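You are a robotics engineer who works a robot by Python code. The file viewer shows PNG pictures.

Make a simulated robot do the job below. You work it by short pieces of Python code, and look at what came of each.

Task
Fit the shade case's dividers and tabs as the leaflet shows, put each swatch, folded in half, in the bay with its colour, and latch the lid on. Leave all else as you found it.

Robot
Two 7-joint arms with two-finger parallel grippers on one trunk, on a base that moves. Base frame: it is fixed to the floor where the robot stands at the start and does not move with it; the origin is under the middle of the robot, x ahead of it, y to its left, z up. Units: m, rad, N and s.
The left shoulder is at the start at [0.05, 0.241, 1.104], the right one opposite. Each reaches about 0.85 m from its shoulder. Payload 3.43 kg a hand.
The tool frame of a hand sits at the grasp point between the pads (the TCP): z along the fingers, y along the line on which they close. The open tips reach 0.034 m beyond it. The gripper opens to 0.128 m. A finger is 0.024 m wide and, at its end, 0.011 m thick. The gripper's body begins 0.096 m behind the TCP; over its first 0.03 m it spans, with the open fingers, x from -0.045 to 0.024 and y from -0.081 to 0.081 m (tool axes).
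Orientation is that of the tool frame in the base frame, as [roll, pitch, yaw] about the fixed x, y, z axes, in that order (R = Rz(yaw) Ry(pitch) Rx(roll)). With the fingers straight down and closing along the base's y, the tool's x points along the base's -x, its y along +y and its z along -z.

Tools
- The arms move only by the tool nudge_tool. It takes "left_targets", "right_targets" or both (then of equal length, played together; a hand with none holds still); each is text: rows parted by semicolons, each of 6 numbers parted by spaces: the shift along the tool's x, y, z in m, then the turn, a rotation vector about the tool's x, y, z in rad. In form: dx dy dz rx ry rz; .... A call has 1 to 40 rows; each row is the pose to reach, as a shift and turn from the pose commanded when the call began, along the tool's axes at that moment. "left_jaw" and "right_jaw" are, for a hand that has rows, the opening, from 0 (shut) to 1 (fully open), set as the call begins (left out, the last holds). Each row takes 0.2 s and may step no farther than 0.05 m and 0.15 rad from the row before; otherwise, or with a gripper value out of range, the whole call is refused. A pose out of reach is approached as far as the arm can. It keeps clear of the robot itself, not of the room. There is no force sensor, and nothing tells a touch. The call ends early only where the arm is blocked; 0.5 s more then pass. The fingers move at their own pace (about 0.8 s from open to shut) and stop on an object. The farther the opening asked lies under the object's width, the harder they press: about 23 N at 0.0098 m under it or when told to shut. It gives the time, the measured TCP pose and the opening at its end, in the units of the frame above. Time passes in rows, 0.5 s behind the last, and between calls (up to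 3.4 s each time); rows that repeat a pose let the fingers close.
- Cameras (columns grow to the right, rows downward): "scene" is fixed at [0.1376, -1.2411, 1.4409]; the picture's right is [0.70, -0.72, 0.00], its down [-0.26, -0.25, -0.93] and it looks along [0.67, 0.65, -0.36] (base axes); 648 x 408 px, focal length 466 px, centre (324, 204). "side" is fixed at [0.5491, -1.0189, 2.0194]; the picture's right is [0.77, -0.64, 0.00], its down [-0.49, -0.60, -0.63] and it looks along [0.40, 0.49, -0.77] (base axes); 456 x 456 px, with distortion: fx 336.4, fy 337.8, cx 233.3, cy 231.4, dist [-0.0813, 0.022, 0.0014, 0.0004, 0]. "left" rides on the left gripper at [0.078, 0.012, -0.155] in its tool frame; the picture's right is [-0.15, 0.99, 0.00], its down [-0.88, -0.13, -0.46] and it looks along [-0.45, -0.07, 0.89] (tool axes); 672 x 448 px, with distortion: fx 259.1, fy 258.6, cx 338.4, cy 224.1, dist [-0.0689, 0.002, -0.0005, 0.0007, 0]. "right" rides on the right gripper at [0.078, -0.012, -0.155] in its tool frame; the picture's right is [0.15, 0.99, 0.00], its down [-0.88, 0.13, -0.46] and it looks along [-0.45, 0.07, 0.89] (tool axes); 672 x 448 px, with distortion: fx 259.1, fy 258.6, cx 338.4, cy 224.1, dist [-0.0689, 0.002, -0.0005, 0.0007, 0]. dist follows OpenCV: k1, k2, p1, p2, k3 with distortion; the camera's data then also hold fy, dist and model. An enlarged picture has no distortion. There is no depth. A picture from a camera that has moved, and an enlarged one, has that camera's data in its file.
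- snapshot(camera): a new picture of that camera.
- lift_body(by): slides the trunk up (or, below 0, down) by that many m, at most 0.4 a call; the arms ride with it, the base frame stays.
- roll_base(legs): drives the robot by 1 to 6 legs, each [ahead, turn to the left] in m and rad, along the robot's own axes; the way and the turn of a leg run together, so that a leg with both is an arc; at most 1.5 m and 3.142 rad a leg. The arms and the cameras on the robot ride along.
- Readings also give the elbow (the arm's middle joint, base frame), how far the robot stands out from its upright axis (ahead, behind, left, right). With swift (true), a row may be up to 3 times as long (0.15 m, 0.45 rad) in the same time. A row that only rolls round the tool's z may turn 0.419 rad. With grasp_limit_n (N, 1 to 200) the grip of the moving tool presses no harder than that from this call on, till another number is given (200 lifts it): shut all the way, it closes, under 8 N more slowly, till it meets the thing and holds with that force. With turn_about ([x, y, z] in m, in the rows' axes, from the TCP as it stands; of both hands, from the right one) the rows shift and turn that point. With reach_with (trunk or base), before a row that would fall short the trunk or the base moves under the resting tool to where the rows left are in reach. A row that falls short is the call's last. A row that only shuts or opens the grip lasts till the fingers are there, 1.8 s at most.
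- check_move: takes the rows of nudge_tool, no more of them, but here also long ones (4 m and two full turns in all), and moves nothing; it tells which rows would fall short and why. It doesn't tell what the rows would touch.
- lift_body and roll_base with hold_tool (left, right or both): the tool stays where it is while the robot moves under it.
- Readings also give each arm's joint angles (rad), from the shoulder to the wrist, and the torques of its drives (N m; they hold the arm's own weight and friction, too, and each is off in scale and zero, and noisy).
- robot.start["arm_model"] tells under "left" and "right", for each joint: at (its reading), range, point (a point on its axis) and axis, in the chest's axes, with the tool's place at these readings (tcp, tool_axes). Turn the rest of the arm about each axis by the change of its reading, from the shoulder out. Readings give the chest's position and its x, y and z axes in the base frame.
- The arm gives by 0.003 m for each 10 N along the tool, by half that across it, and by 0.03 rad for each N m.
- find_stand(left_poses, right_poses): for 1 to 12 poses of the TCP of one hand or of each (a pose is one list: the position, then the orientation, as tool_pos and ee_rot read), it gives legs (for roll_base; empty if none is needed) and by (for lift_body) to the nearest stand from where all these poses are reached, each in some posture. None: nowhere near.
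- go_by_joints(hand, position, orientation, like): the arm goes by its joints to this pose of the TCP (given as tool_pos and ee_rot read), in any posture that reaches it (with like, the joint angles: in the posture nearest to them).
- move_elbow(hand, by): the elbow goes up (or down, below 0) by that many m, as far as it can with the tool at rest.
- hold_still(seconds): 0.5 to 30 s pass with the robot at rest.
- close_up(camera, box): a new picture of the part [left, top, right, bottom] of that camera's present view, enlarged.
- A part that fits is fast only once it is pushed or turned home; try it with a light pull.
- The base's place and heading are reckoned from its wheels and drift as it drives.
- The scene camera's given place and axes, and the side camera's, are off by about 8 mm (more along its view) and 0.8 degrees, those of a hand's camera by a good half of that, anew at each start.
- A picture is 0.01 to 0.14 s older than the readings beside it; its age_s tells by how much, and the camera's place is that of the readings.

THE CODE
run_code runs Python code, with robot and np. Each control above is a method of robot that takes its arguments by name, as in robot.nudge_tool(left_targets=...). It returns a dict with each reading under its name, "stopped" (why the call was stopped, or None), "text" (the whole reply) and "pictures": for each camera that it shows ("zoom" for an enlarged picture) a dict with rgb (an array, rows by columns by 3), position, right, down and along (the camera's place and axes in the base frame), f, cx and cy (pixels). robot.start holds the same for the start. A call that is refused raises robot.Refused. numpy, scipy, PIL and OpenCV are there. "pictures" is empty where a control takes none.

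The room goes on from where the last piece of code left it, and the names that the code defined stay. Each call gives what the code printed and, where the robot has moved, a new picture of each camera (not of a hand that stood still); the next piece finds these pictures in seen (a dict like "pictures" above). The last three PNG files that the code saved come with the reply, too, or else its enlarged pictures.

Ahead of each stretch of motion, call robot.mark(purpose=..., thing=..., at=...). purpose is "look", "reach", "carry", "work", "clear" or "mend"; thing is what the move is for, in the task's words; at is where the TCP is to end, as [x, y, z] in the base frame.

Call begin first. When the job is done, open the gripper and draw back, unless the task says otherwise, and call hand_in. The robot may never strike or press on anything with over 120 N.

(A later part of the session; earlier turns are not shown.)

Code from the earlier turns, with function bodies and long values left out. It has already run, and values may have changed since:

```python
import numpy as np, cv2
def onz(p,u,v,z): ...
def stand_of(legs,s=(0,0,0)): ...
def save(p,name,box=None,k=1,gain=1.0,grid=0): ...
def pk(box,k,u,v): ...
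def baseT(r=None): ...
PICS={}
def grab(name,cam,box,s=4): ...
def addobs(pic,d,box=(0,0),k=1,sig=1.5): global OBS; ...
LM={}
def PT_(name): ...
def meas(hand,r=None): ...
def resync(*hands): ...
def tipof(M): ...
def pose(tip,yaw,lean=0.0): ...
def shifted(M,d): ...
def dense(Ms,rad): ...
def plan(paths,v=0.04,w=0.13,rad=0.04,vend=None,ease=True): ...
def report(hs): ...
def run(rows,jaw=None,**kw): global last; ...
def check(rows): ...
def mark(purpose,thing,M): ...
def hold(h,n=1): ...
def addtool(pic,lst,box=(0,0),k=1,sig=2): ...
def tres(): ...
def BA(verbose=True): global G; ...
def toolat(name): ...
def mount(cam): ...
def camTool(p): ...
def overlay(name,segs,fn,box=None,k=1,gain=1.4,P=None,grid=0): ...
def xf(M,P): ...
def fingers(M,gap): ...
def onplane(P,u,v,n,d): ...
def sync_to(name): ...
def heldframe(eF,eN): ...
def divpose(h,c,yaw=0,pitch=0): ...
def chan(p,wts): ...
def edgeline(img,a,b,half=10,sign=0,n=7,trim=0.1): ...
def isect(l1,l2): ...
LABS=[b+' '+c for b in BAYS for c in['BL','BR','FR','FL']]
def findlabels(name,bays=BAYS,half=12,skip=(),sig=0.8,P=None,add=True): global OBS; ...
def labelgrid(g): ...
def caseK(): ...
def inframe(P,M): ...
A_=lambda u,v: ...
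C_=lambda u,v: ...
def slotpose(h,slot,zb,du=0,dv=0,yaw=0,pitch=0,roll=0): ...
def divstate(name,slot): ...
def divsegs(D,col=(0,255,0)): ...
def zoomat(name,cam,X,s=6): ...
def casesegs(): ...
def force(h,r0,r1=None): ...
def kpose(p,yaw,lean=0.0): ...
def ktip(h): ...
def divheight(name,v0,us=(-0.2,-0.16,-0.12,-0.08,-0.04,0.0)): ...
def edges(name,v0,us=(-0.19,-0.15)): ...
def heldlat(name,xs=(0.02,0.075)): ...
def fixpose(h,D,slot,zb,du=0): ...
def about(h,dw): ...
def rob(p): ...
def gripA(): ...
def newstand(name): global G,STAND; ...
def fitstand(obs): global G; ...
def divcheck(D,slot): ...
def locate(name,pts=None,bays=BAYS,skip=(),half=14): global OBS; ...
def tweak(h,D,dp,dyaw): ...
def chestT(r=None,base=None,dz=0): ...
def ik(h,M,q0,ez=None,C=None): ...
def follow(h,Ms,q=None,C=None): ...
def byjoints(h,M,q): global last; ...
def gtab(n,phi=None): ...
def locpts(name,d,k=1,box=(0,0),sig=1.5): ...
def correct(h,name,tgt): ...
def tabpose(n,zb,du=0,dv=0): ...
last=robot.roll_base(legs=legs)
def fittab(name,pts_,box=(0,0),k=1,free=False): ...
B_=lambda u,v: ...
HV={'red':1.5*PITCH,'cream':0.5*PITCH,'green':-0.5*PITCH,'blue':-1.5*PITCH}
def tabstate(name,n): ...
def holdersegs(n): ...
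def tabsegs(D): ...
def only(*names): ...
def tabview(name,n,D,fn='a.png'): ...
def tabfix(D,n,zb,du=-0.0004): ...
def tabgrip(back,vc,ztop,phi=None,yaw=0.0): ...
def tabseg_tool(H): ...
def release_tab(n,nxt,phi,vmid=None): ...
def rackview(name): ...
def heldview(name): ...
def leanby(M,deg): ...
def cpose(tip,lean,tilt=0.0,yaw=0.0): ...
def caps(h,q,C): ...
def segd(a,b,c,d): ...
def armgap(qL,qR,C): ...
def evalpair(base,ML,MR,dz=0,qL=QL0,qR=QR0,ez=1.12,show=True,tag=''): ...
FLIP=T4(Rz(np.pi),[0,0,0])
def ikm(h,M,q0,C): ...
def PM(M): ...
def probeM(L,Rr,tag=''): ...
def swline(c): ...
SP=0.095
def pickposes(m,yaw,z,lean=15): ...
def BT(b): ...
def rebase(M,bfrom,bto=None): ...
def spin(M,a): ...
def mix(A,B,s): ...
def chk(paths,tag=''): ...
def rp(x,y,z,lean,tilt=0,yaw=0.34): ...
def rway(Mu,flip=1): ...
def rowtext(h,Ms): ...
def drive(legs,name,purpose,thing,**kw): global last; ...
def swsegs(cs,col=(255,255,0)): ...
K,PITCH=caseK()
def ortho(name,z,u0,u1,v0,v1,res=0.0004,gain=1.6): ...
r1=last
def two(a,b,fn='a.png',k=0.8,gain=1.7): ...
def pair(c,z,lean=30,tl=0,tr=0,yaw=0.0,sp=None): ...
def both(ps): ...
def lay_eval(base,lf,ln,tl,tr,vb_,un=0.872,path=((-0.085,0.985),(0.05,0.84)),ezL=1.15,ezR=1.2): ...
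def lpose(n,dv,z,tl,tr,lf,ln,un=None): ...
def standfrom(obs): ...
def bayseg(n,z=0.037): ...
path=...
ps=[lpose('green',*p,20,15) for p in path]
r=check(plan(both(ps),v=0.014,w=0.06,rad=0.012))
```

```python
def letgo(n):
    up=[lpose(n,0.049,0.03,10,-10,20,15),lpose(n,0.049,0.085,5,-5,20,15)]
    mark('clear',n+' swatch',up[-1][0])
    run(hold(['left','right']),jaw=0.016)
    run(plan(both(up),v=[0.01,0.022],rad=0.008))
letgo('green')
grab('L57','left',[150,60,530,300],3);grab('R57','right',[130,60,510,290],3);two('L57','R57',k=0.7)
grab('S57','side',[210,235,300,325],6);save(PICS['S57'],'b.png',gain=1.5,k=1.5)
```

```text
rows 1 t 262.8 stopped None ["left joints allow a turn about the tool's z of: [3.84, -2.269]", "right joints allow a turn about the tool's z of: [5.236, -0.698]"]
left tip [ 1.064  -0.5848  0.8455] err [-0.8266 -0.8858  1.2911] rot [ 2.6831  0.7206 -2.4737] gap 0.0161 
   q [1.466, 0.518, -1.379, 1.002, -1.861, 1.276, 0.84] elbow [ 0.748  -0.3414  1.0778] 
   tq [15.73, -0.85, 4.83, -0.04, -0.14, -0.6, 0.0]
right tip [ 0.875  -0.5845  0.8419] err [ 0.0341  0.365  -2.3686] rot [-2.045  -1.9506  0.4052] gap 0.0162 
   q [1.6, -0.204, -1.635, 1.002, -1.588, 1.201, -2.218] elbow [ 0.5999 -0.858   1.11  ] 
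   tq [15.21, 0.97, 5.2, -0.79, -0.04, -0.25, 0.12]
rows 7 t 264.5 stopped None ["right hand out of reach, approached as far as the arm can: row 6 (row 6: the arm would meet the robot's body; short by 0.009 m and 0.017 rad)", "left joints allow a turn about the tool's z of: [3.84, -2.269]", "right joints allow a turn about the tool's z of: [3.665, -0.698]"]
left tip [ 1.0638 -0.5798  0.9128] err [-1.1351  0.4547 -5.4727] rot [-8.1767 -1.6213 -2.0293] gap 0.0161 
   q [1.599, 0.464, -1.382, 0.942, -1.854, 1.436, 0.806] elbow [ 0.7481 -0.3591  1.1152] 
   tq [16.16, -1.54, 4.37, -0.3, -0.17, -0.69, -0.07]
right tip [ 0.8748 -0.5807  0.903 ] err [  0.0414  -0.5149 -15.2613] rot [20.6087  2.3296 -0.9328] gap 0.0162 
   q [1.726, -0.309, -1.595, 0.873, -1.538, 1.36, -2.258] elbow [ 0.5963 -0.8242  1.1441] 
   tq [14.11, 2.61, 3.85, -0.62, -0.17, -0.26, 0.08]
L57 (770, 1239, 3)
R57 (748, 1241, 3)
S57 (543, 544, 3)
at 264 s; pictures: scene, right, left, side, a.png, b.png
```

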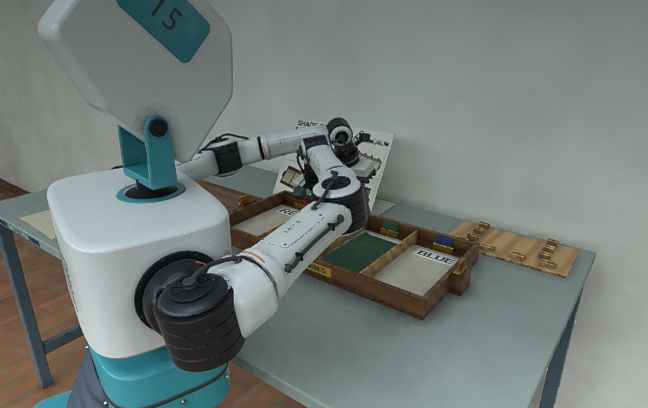

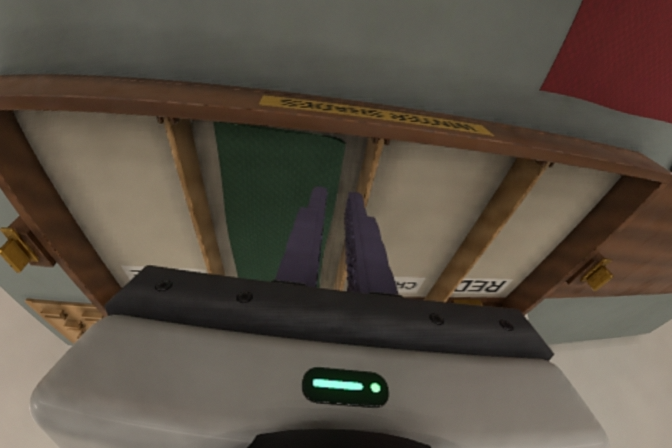

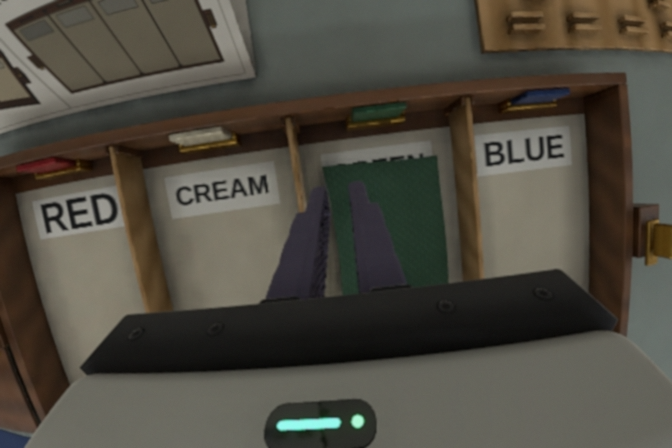

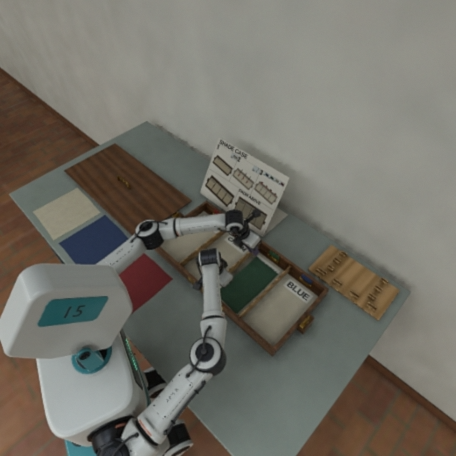

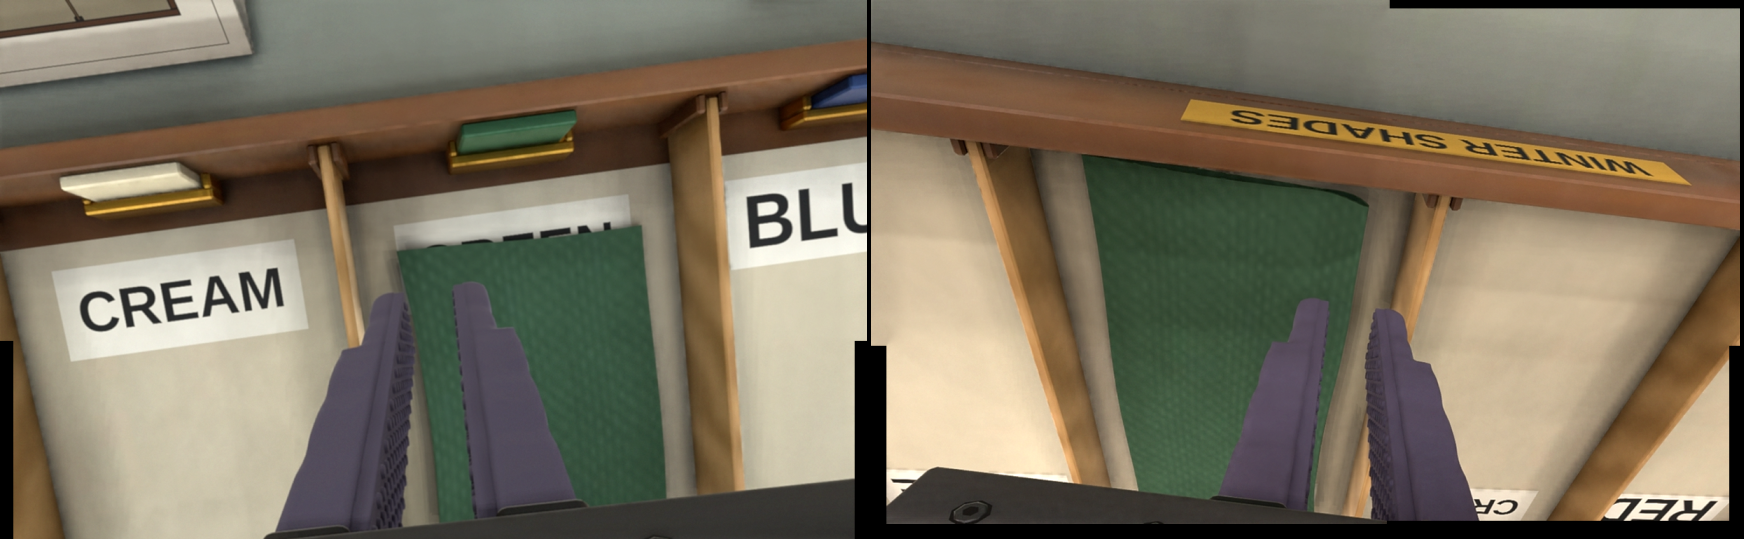

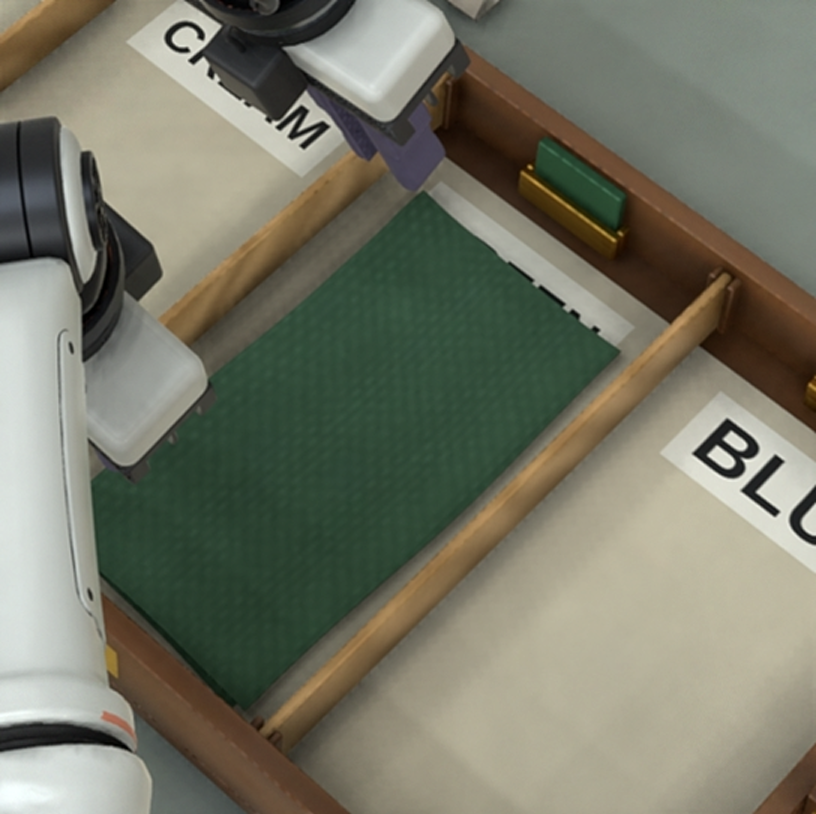

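```python
resync()
LF,LN=22,15
def pickposes(m,yaw,z):
    d=np.array([np.cos(yaw),np.sin(yaw),0]);m=np.r_[m[:2],z]
    return cpose(m+SP*d,LF,0,yaw),cpose(m-SP*d,LN,0,yaw)@FLIP
legs=[[-0.05,0],[-0.14,-1.15],[-0.22,0],[-0.10,1.16]]
b1=np.array(stand_of(legs,baseT()));print(b1,np.array(stand_of([[0.218,0]],b1))-[0,K[1,3]+HV['red'],0])
m,d,yw=swline('r');print(m,yw)
hov=[rebase(M,b1) for M in pickposes(m,yw,0.915)]
rows=plan(both([hov]),v=0.03,w=0.08)
r=chk({h:rows[h]+[rebase(pickposes(m,yw,z)[i],b1) for z in(0.822,1.0)] for i,h in enumerate(['left','right'])})
print(tipof(hov[0]),tipof(hov[1]))
if 'every row' in r['text']:
    mark('reach','red swatch',hov[0]);run(rows,jaw=0.045)
    drive(legs,'R0','reach','red swatch')
    grab('L60','left',[0,60,672,300],4);grab('R60','right',[100,70,672,300],4)
    overlay('L60',[([LM[c+k]],(255,255,0)) for c in 'rbc' for k in('FL','FR','BR','BL')],'a.png',k=0.5,gain=1.6)
    overlay('R60',[([LM[c+k]],(255,255,0)) for c in 'rbc' for k in('FL','FR','BR','BL')],'b.png',k=0.6,gain=1.6)
```

```text
[ 0.1095 -0.1851 -0.3137] [ 0.3169  0.0362 -0.3137]
[ 0.6481 -0.2663  0.8218] 0.02681619196772181
 every row is in reach
[ 0.9527 -0.6822  0.915 ] [ 0.7627 -0.6854  0.915 ]
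rows 8 t 266.5 stopped None ["left joints allow a turn about the tool's z of: [4.189, -2.094]", "right joints allow a turn about the tool's z of: [4.887, -1.047]"]
left tip [ 0.9537 -0.682   0.9149] err [ 1.1084  0.0544 -0.0243] rot [3.2773 3.0338 4.8667] gap 0.0454 
   q [1.623, 0.312, -1.447, 1.274, -1.934, 1.613, 1.267] elbow [ 0.7516 -0.4059  1.1213] 
   tq [14.36, -0.31, 5.45, -1.15, -0.31, -0.47, -0.06]
right tip [ 0.7643 -0.6867  0.9139] err [ 1.3358 -1.2967 -1.1415] rot [ 0.7077 -7.1885  4.2739] gap 0.0452 
   q [1.827, 0.145, -1.62, 1.674, -1.569, 1.433, -1.943] elbow [ 0.565  -0.96    1.1827] 
   tq [13.25, 0.87, 6.02, -2.04, -0.05, 0.07, -0.08]
t 274.5 None []
aimed [ 0.109 -0.185 -0.314] odometry [ 0.106 -0.184 -0.329]
left tip [ 0.7418 -0.2727  0.9165] err [0. 0. 0.] rot [0. 0. 0.] gap 0.0454 
   q [1.621, 0.316, -1.445, 1.276, -1.932, 1.613, 1.267] elbow [0.5379 0.0046 1.1189] 
   tq [15.09, -1.25, 5.17, -1.1, -0.39, -0.26, -0.03]
right tip [ 0.5522 -0.2764  0.9148] err [0. 0. 0.] rot [0. 0. 0.] gap 0.0452 
   q [1.826, 0.143, -1.618, 1.672, -1.567, 1.435, -1.944] elbow [ 0.3514 -0.5504  1.1803] 
   tq [13.05, 1.26, 5.83, -1.76, -0.17, -0.08, -0.04]
L60 (1270, 3380, 3)
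R60 (1179, 2700, 3)
at 274 s; pictures: scene, right, left, side, a.png, b.png
```

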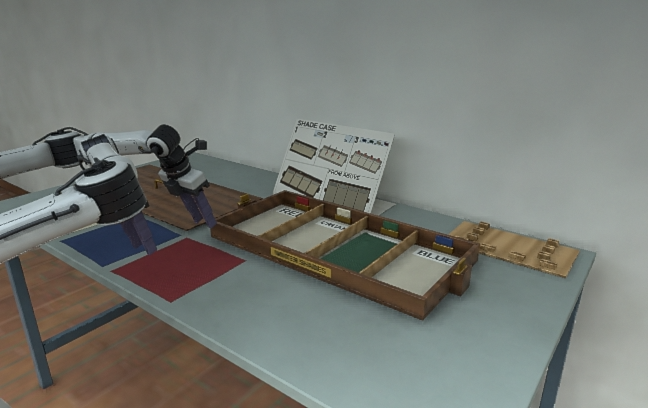

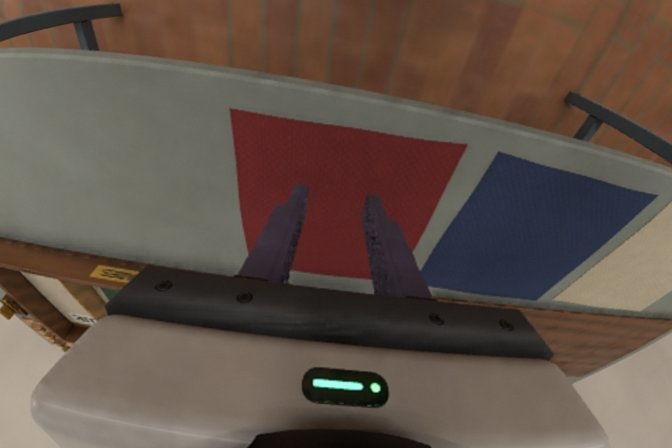

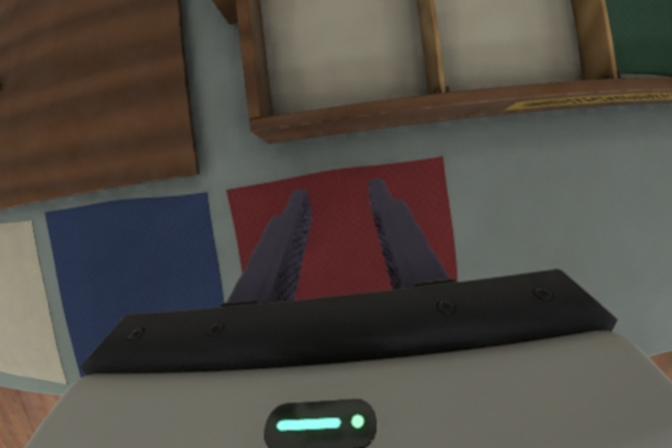

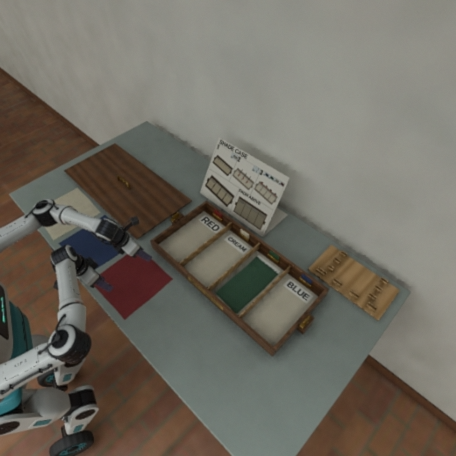

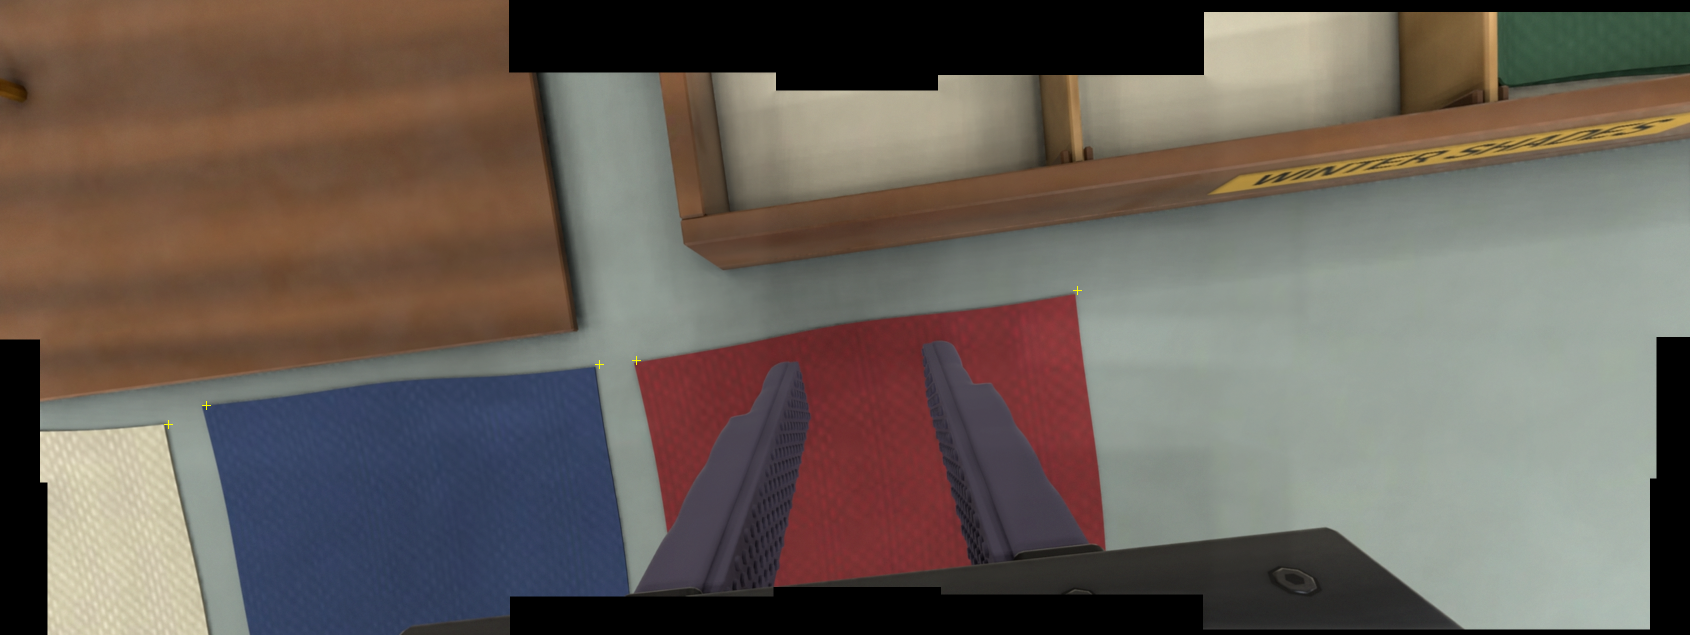

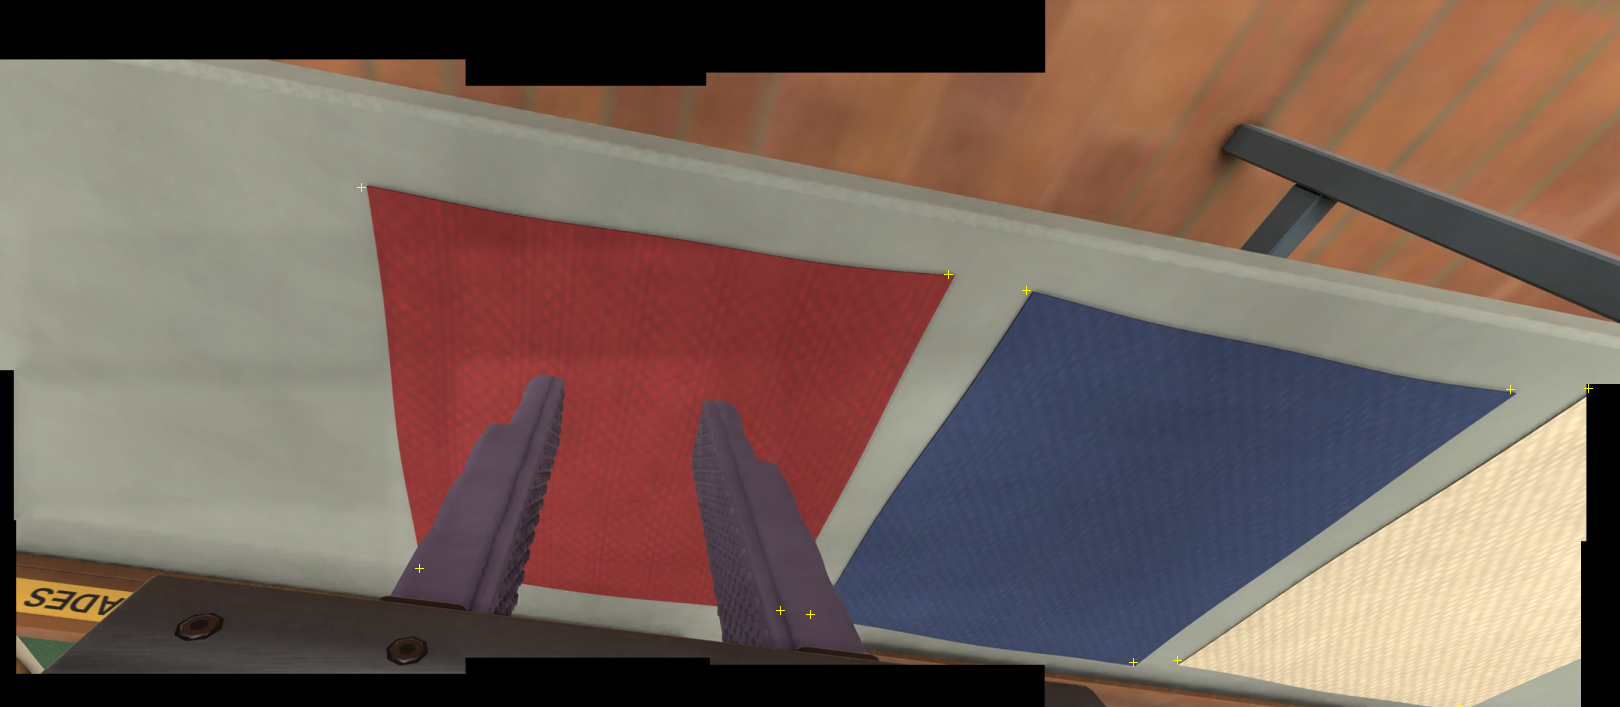

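```python
oL={'rBR':(1076,294),'rBL':(634,362),'bBR':(596,367),'bBL':(204,406),'cBR':(165,425)}
oR={'rFR':(367,185),'rFL':(954,275),'bFR':(1031,291),'bFL':(1516,393),'bBL':(1136,665),'cBR':(1178,664)}
standfrom([('L60',0.5,oL),('R60',0.6,oR)]);addobs('L60',oL,k=0.5,sig=1.0);addobs('R60',oR,k=0.6,sig=1.0)
grab('S60','side',[205,235,295,325],6);save(PICS['S60'],'b.png',gain=1.7,k=1.6)
def pinch(c,name,dz=(0.0,0.0)):
    global r1,m,yw
    m,d,yw=swline(c)
    pL,pR=pickposes(m,yw,0.8235);pL=shifted(pL,[0,0,0.0005+dz[0]]);pR=shifted(pR,[0,0,dz[1]])
    mark('reach',name+' swatch',pL);r1=last
    rows=plan({'left':[shifted(pL,[0,0,0.04]),shifted(pL,[0,0,0.012])],'right':[shifted(pR,[0,0,0.04]),shifted(pR,[0,0,0.012])]},v=[0.025,0.014],rad=0.015)
    rows={h:rows[h][:-1]+[shifted(p,[0,0,z]) for z in(0.009,0.004,0)] for h,p in(('left',pL),('right',pR))}
    run(rows);print(force('left',r1),force('right',r1))
    return pL,pR
pL,pR=pinch('r','red')
def pinchlook(i):
    grab('L%d'%i,'left',[150,90,530,300],3);grab('R%d'%i,'right',[150,90,530,300],3);two('L%d'%i,'R%d'%i,k=0.7)
if meas('left')[2,3]-pL[2,3]>0.0008 and meas('right')[2,3]-pR[2,3]>0.0008:
    mark('work','red swatch',pL);run(hold(['left','right']),jaw=0.0)
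pinchlook(61)
```

```text
stand [ 0.0256 -0.0018 -0.0328] res px [-0.9 -0.2 -0.3 -0.2 -0.  -0.6 -0.2 -0.6  0.2 -0.7 -0.  -0.4 -0.  -0.5  0.5 -0.3 -0.7 -1.  -0.4 -1.2  0.2 -1.4] base [ 0.1068 -0.1878 -0.3253]
S60 (543, 544, 3)
rows 9 t 276.5 stopped None ["left joints allow a turn about the tool's z of: [4.363, -1.745]", "right joints allow a turn about the tool's z of: [5.236, -1.047]"]
left tip [ 0.7422 -0.2642  0.8252] err [-0.9949 -0.4264  1.1757] rot [-0.4431 -4.0406 -1.3335] gap 0.0454 
   q [1.477, 0.36, -1.513, 1.33, -2.037, 1.478, 1.333] elbow [0.54   0.0156 1.073 ] 
   tq [11.31, -0.67, 3.78, -0.16, 0.19, -0.13, 0.01]
right tip [ 0.5535 -0.2684  0.8251] err [0.2606 0.4126 1.5585] rot [ 2.5905 -3.1304  2.1573] gap 0.0452 
   q [1.684, 0.103, -1.745, 1.677, -1.73, 1.309, -1.88] elbow [ 0.3651 -0.5418  1.1339] 
   tq [11.93, 0.01, 4.46, -1.87, -0.55, -0.37, -0.05]
[-0.4  0.  -5.7] [ 2.7  1.2 -4.9]
rows 1 t 281.7 stopped None ["left joints allow a turn about the tool's z of: [4.363, -1.745]", "right joints allow a turn about the tool's z of: [5.236, -1.047]"]
left tip [ 0.7418 -0.264   0.8252] err [-1.2621 -0.1843  1.1757] rot [ 0.55   -0.0137 -2.8884] gap 0.0021 
   q [1.477, 0.36, -1.513, 1.332, -2.035, 1.478, 1.33] elbow [0.54   0.0156 1.073 ] 
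   tq [11.57, -1.22, 4.07, -0.48, 0.17, -0.2, -0.02]
right tip [ 0.5527 -0.2679  0.8238] err [-0.5704  0.9412  0.2585] rot [ 1.6222 -3.1586 -0.1031] gap 0.0027 
   q [1.684, 0.101, -1.747, 1.676, -1.731, 1.311, -1.876] elbow [ 0.3651 -0.5418  1.1339] 
   tq [11.8, 0.3, 4.08, -0.62, -0.04, -0.15, -0.01]
L61 (668, 1217, 3)
R61 (668, 1217, 3)
at 282 s; pictures: scene, right, left, side, b.png, a.png
```

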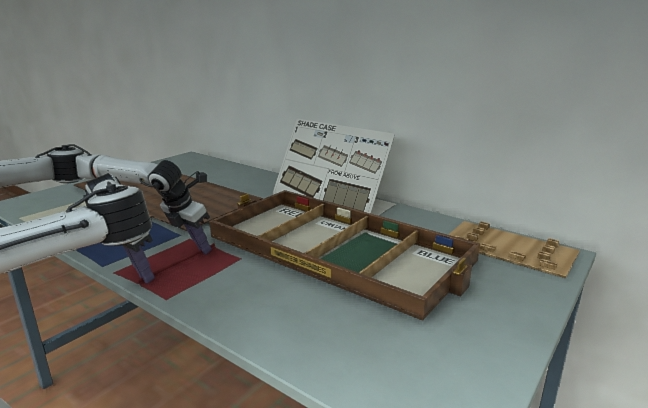

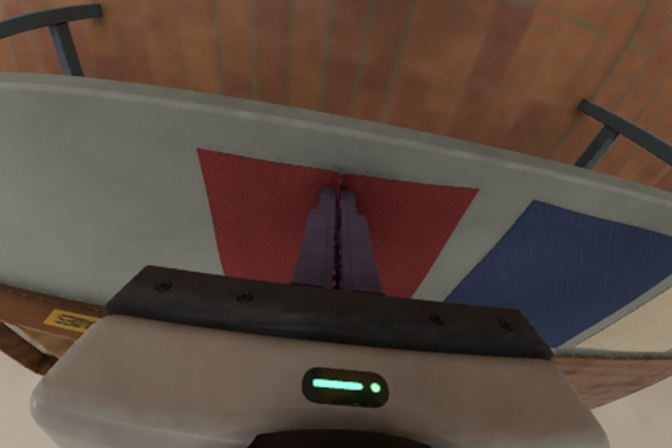

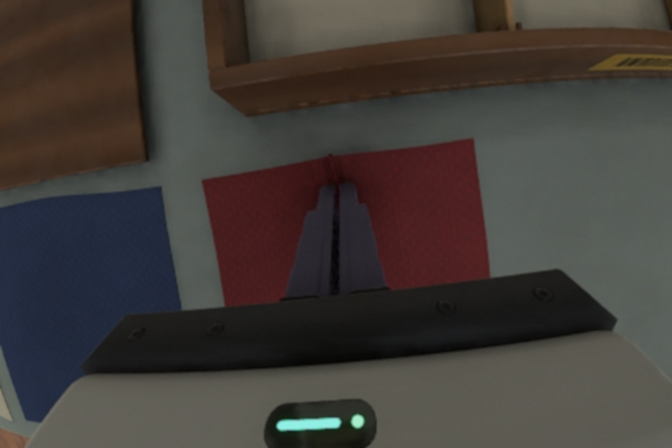

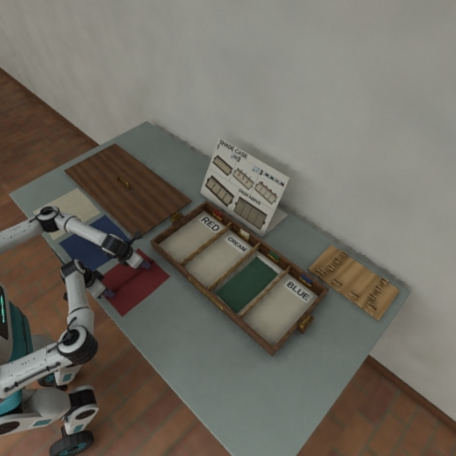

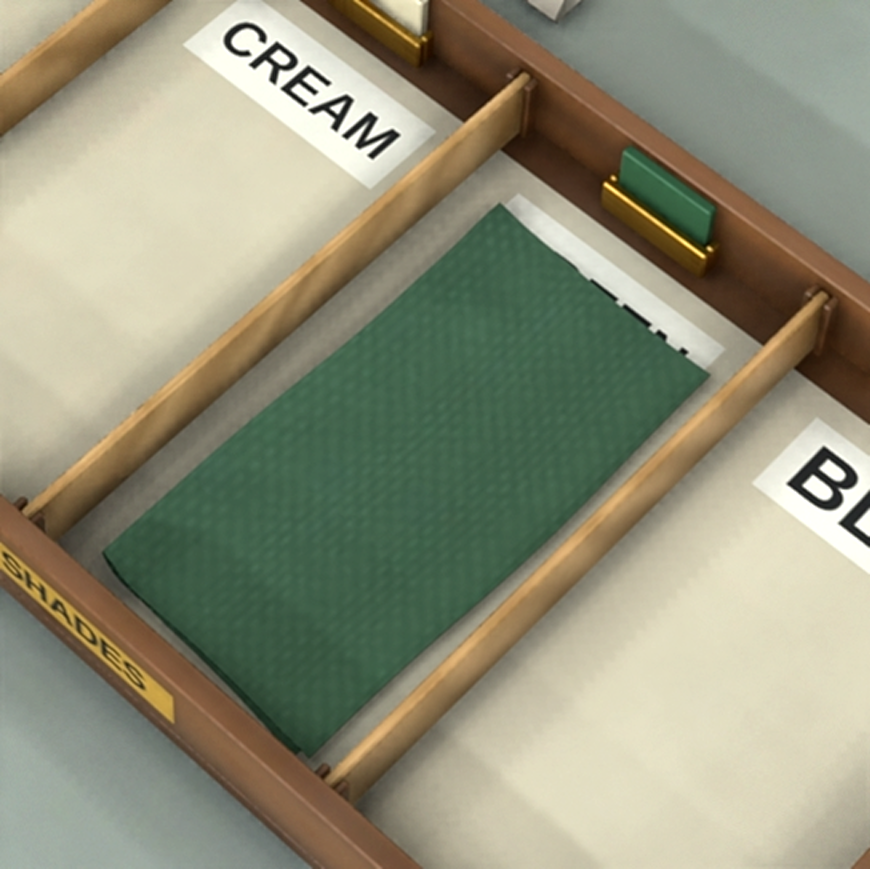

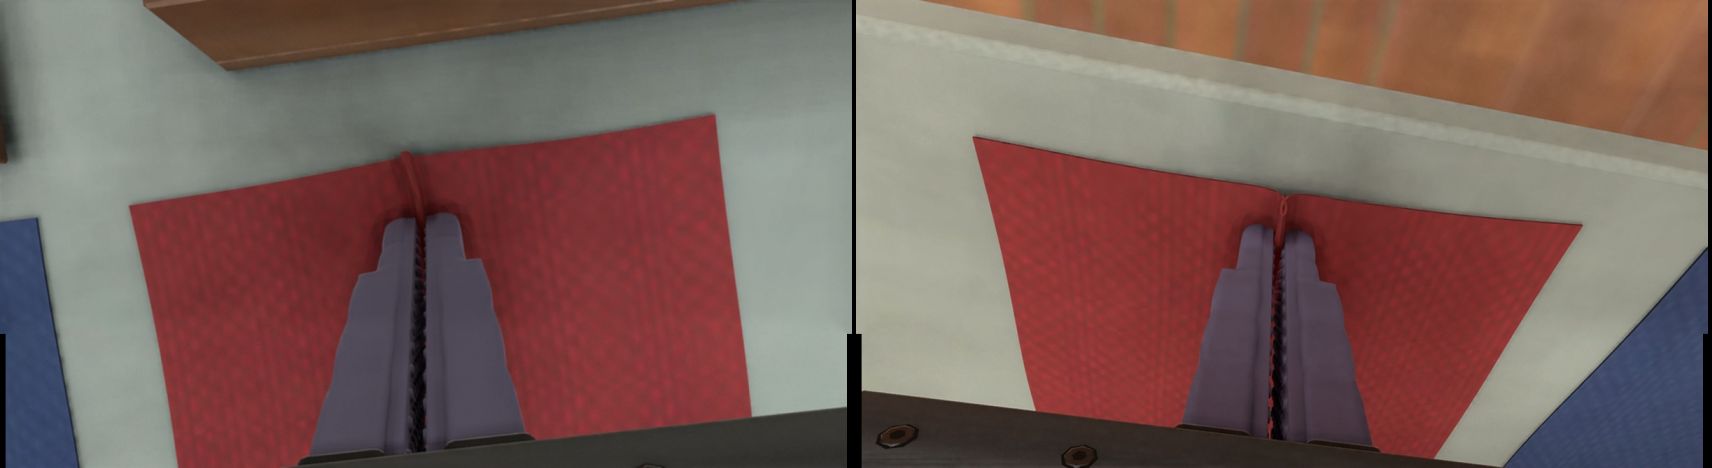

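```python
def halves(i,pts_):
    for (nm,h),pp in zip((('L%d'%i,'left'),('R%d'%i,'right')),pts_):
        tp=tipof(meas(h));n_=meas(h)[:3,1]
        print(h,[round(1000*float((onz(PT_(nm),*pk((0,0),0.7,*p_),0.822)-tp)@n_),1) for p_ in pp])
halves(61,[[(131,206),(714,115)],[(974-856,137),(1581-856,225)]])
legs=[[0.222,0.04]];b2=np.array(stand_of(legs,baseT()));print(b2,b2[1]-K[1,3]-HV['red'])
path=[(-0.069,0.150,19,0),(-0.064,0.114,18,-1),(-0.047,0.100,17,-2),(-0.02,0.075,15,-5),(0.015,0.042,12,-9),(0.035,0.02,11,-11),(0.046,0.011,10,-12)]
def liftcarry(n,b2):
    pre=lpose(n,-0.074,0.172,19,0,LF,LN);pre0=[rebase(M,b2) for M in pre]
    ps=[pickposes(m,yw,0.86),pickposes(m,yw,0.96)]
    ps.append([shifted(mix(a,b,0.25),[0,0,0.03]) for a,b in zip(ps[-1],pre0)]);ps.append(pre0)
    rows=plan(both(ps),v=[0.014,0.02,0.022,0.025],w=0.06,rad=0.025)
    up=[lpose(n,0.049,0.03,10,-13,LF,LN),lpose(n,0.045,0.08,5,-14,LF,LN)]
    r=chk({h:rows[h]+[rebase(lpose(n,*p,LF,LN)[i],b2) for p in path]+[rebase(u_[i],b2) for u_ in up] for i,h in enumerate(['left','right'])})
    return rows,pre,'every row' in r['text']
rows,pre,ok=liftcarry('red',b2);print([np.round(tipof(M),3) for M in rows['left'][::2]])
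if ok:
    mark('work','red swatch',rows['left'][-1]);run(rows)
    drive(legs,'R1b','carry','red swatch')
    grab('L62','left',[100,40,672,300],4);grab('R62','right',[100,60,580,320],3)
    overlay('L62',[([LM[n]],(255,0,0)) for n in LABS],'a.png',k=0.5,gain=1.5);overlay('R62',[([LM[n]],(255,0,0)) for n in LABS]+bayseg('red'),'b.png',k=0.7,gain=1.5)
```

```text
left [-110.8, 106.2]
right [-109.5, 109.1]
[ 0.3184 -0.2545 -0.2853] 0.03395638313337945
 every row is in reach
[array([ 0.743, -0.264,  0.829]), array([ 0.743, -0.264,  0.852]), array([ 0.743, -0.264,  0.888]), array([ 0.743, -0.264,  0.928]), array([ 0.749, -0.268,  0.968]), array([ 0.776, -0.283,  0.998]), array([ 0.813, -0.305,  1.003]), array([ 0.843, -0.323,  1.005])]
rows 16 t 285.6 stopped None ["left joints allow a turn about the tool's z of: [3.665, -2.269]", "right joints allow a turn about the tool's z of: [5.411, -0.524]"]
left tip [ 0.8483 -0.3252  1.0053] err [1.0205 0.359  0.0485] rot [ 1.0126 -0.8515  0.5992] gap 0.0021 
   q [1.721, 0.11, -1.251, 0.546, -1.801, 1.37, 0.777] elbow [ 0.5242 -0.0571  1.1595] 
   tq [17.1, -1.08, 2.94, 0.25, 0.08, -0.82, -0.07]
right tip [ 0.6571 -0.3187  1.0042] err [-0.264   0.4213 -1.0862] rot [-6.4363 -1.986   1.9142] gap 0.0027 
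   q [1.899, -0.012, -1.536, 1.045, -1.491, 1.578, -2.36] elbow [ 0.3618 -0.5049  1.2037] 
   tq [15.56, 2.27, 4.33, -1.27, -0.14, -0.2, 0.06]
t 288.0 None []
aimed [ 0.318 -0.255 -0.285] odometry [ 0.314 -0.252 -0.286]
left tip [ 1.0636 -0.362   1.0035] err [0. 0. 0.] rot [0. 0. 0.] gap 0.0021 
   q [1.723, 0.11, -1.253, 0.546, -1.801, 1.372, 0.778] elbow [ 0.7287 -0.1053  1.1567] 
   tq [16.75, -1.19, 2.87, -0.06, 0.03, -0.79, -0.07]
right tip [ 0.8722 -0.3639  1.0046] err [0. 0. 0.] rot [0. 0. 0.] gap 0.0027 
   q [1.897, -0.009, -1.534, 1.047, -1.487, 1.576, -2.361] elbow [ 0.585  -0.56    1.2046] 
   tq [16.01, 1.98, 4.37, -2.07, -0.1, -0.09, 0.02]
L62 (1345, 2775, 3)
R62 (864, 1606, 3)
at 289 s; pictures: scene, right, left, side, a.png, b.png
```

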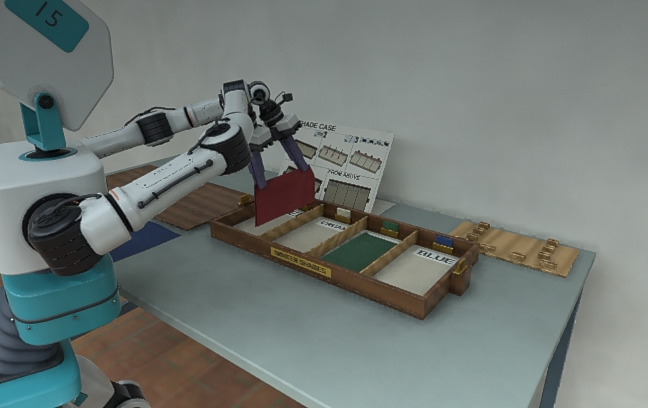

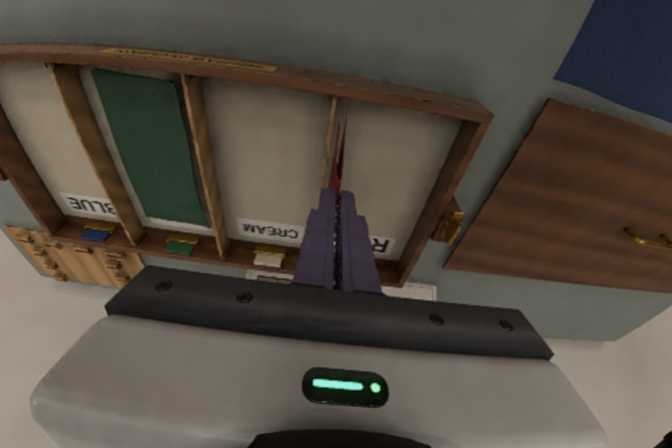

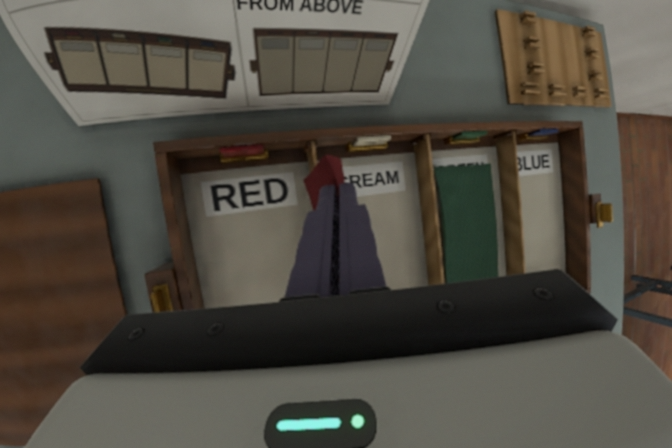

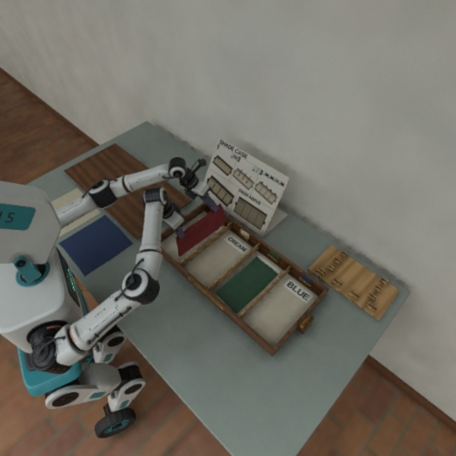

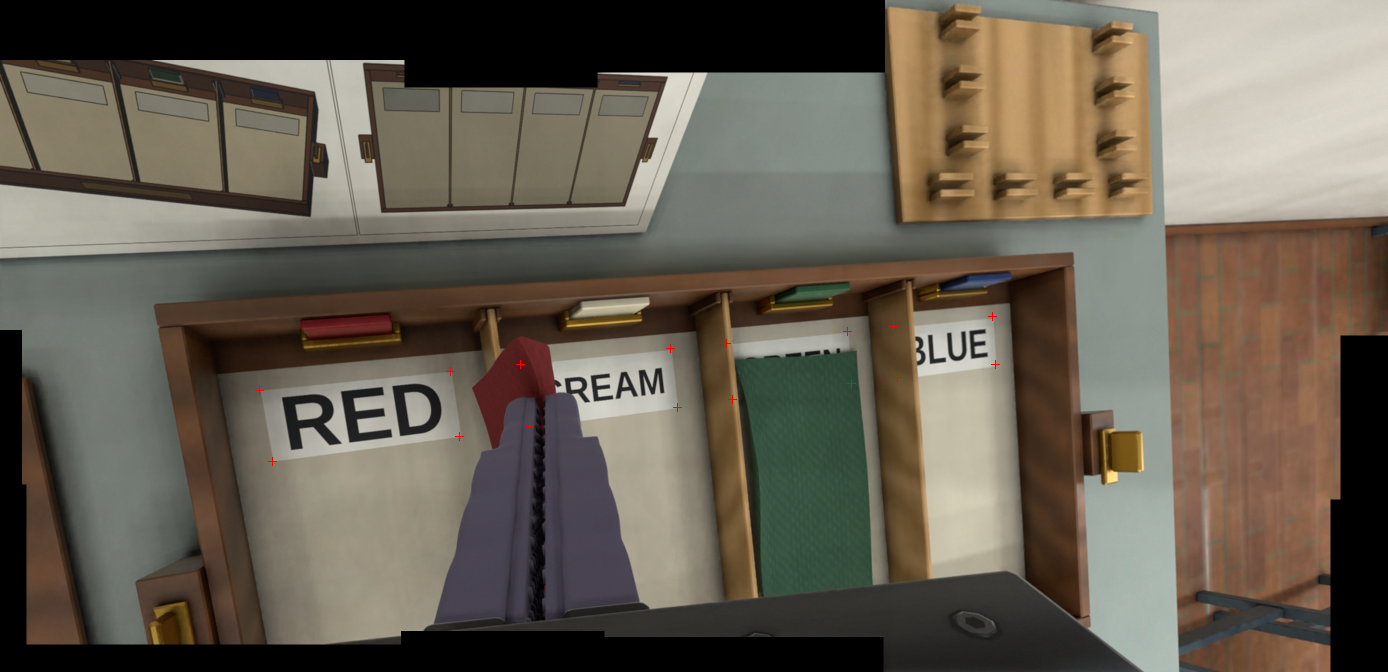

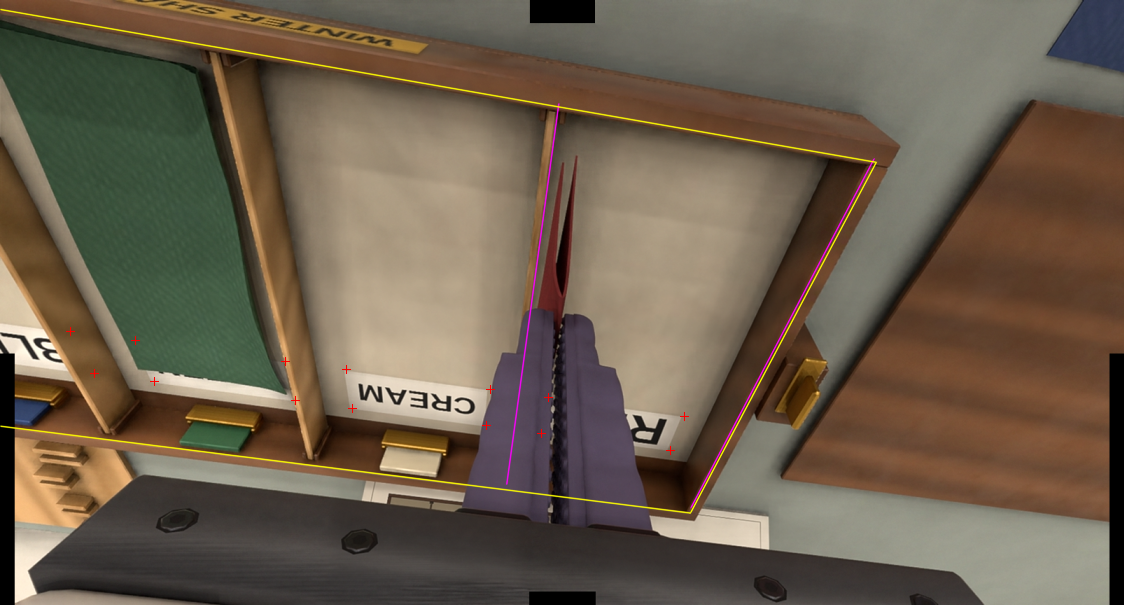

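```python
standfrom([('L62',0.5,{'RED BL':(262,391),'RED BR':(451,372),'RED FL':(275,462),'RED FR':(460,437),'CREAM BR':(671,350),'CREAM FR':(678,408),'BLUE BR':(993,317),'BLUE FR':(996,366)}),
           ('R62',0.7,{'CREAM FR':(345,371),'CREAM BR':(351,410),'RED FL':(683,418),'RED BL':(669,452)})])
path=[(-0.072,0.150,19,0),(-0.069,0.116,18,-1),(-0.050,0.101,17,-2),(-0.02,0.075,15,-5),(0.015,0.043,12,-9),(0.037,0.021,11,-11),(0.048,0.011,10,-12)]
def lay(n,i):
    ps=[lpose(n,*p,LF,LN) for p in path];rows=plan(both(ps),v=0.014,w=0.06,rad=0.012);r=check(rows)
    if 'every row' in r['text']:
        mark('carry',n+' swatch',ps[-1][0]);run(rows)
        grab('L%d'%i,'left',[150,80,530,300],3);grab('R%d'%i,'right',[150,60,530,280],3);two('L%d'%i,'R%d'%i,k=0.7)
lay('red',63)
grab('C63','scene',[200,170,330,260],6);save(PICS['C63'],'b.png',gain=1.5)
```

```text
stand [ 0.0238 -0.0084 -0.0318] res px [-0.6 -0.3  0.1 -0.4 -0.8 -0.4  0.5 -0.4  0.1 -0.4 -0.1 -0.3  0.1  0.   0.1 -0.4  0.  -1.2 -0.2 -1.5  0.1 -1.2 -0.2 -1.2] base [ 0.3142 -0.2515 -0.2853]
17 rows: every row is in reach
rows 17 t 292.8 stopped None ["left joints allow a turn about the tool's z of: [3.84, -2.269]", "right joints allow a turn about the tool's z of: [5.236, -0.698]"]
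left tip [ 1.0623 -0.2404  0.8457] err [-1.0626  0.1766  1.4099] rot [ 1.4007 -2.0593  0.4812] gap 0.0021 
   q [1.45, 0.483, -1.367, 1.028, -1.911, 1.255, 0.869] elbow [0.7413 0.0063 1.0732] 
   tq [15.36, -0.38, 4.73, -0.23, -0.13, -0.66, -0.02]
right tip [ 0.875  -0.2404  0.8439] err [ 1.7746  1.1991 -0.2686] rot [-2.8098  2.0941 -0.4843] gap 0.0027 
   q [1.59, -0.15, -1.618, 1.058, -1.62, 1.216, -2.176] elbow [ 0.6114 -0.5226  1.1062] 
   tq [15.32, 0.97, 4.81, -0.01, -0.05, -0.38, 0.08]
L63 (702, 1223, 3)
R63 (707, 1239, 3)
C63 (540, 780, 3)
at 293 s; pictures: scene, right, left, side, a.png, b.png
```

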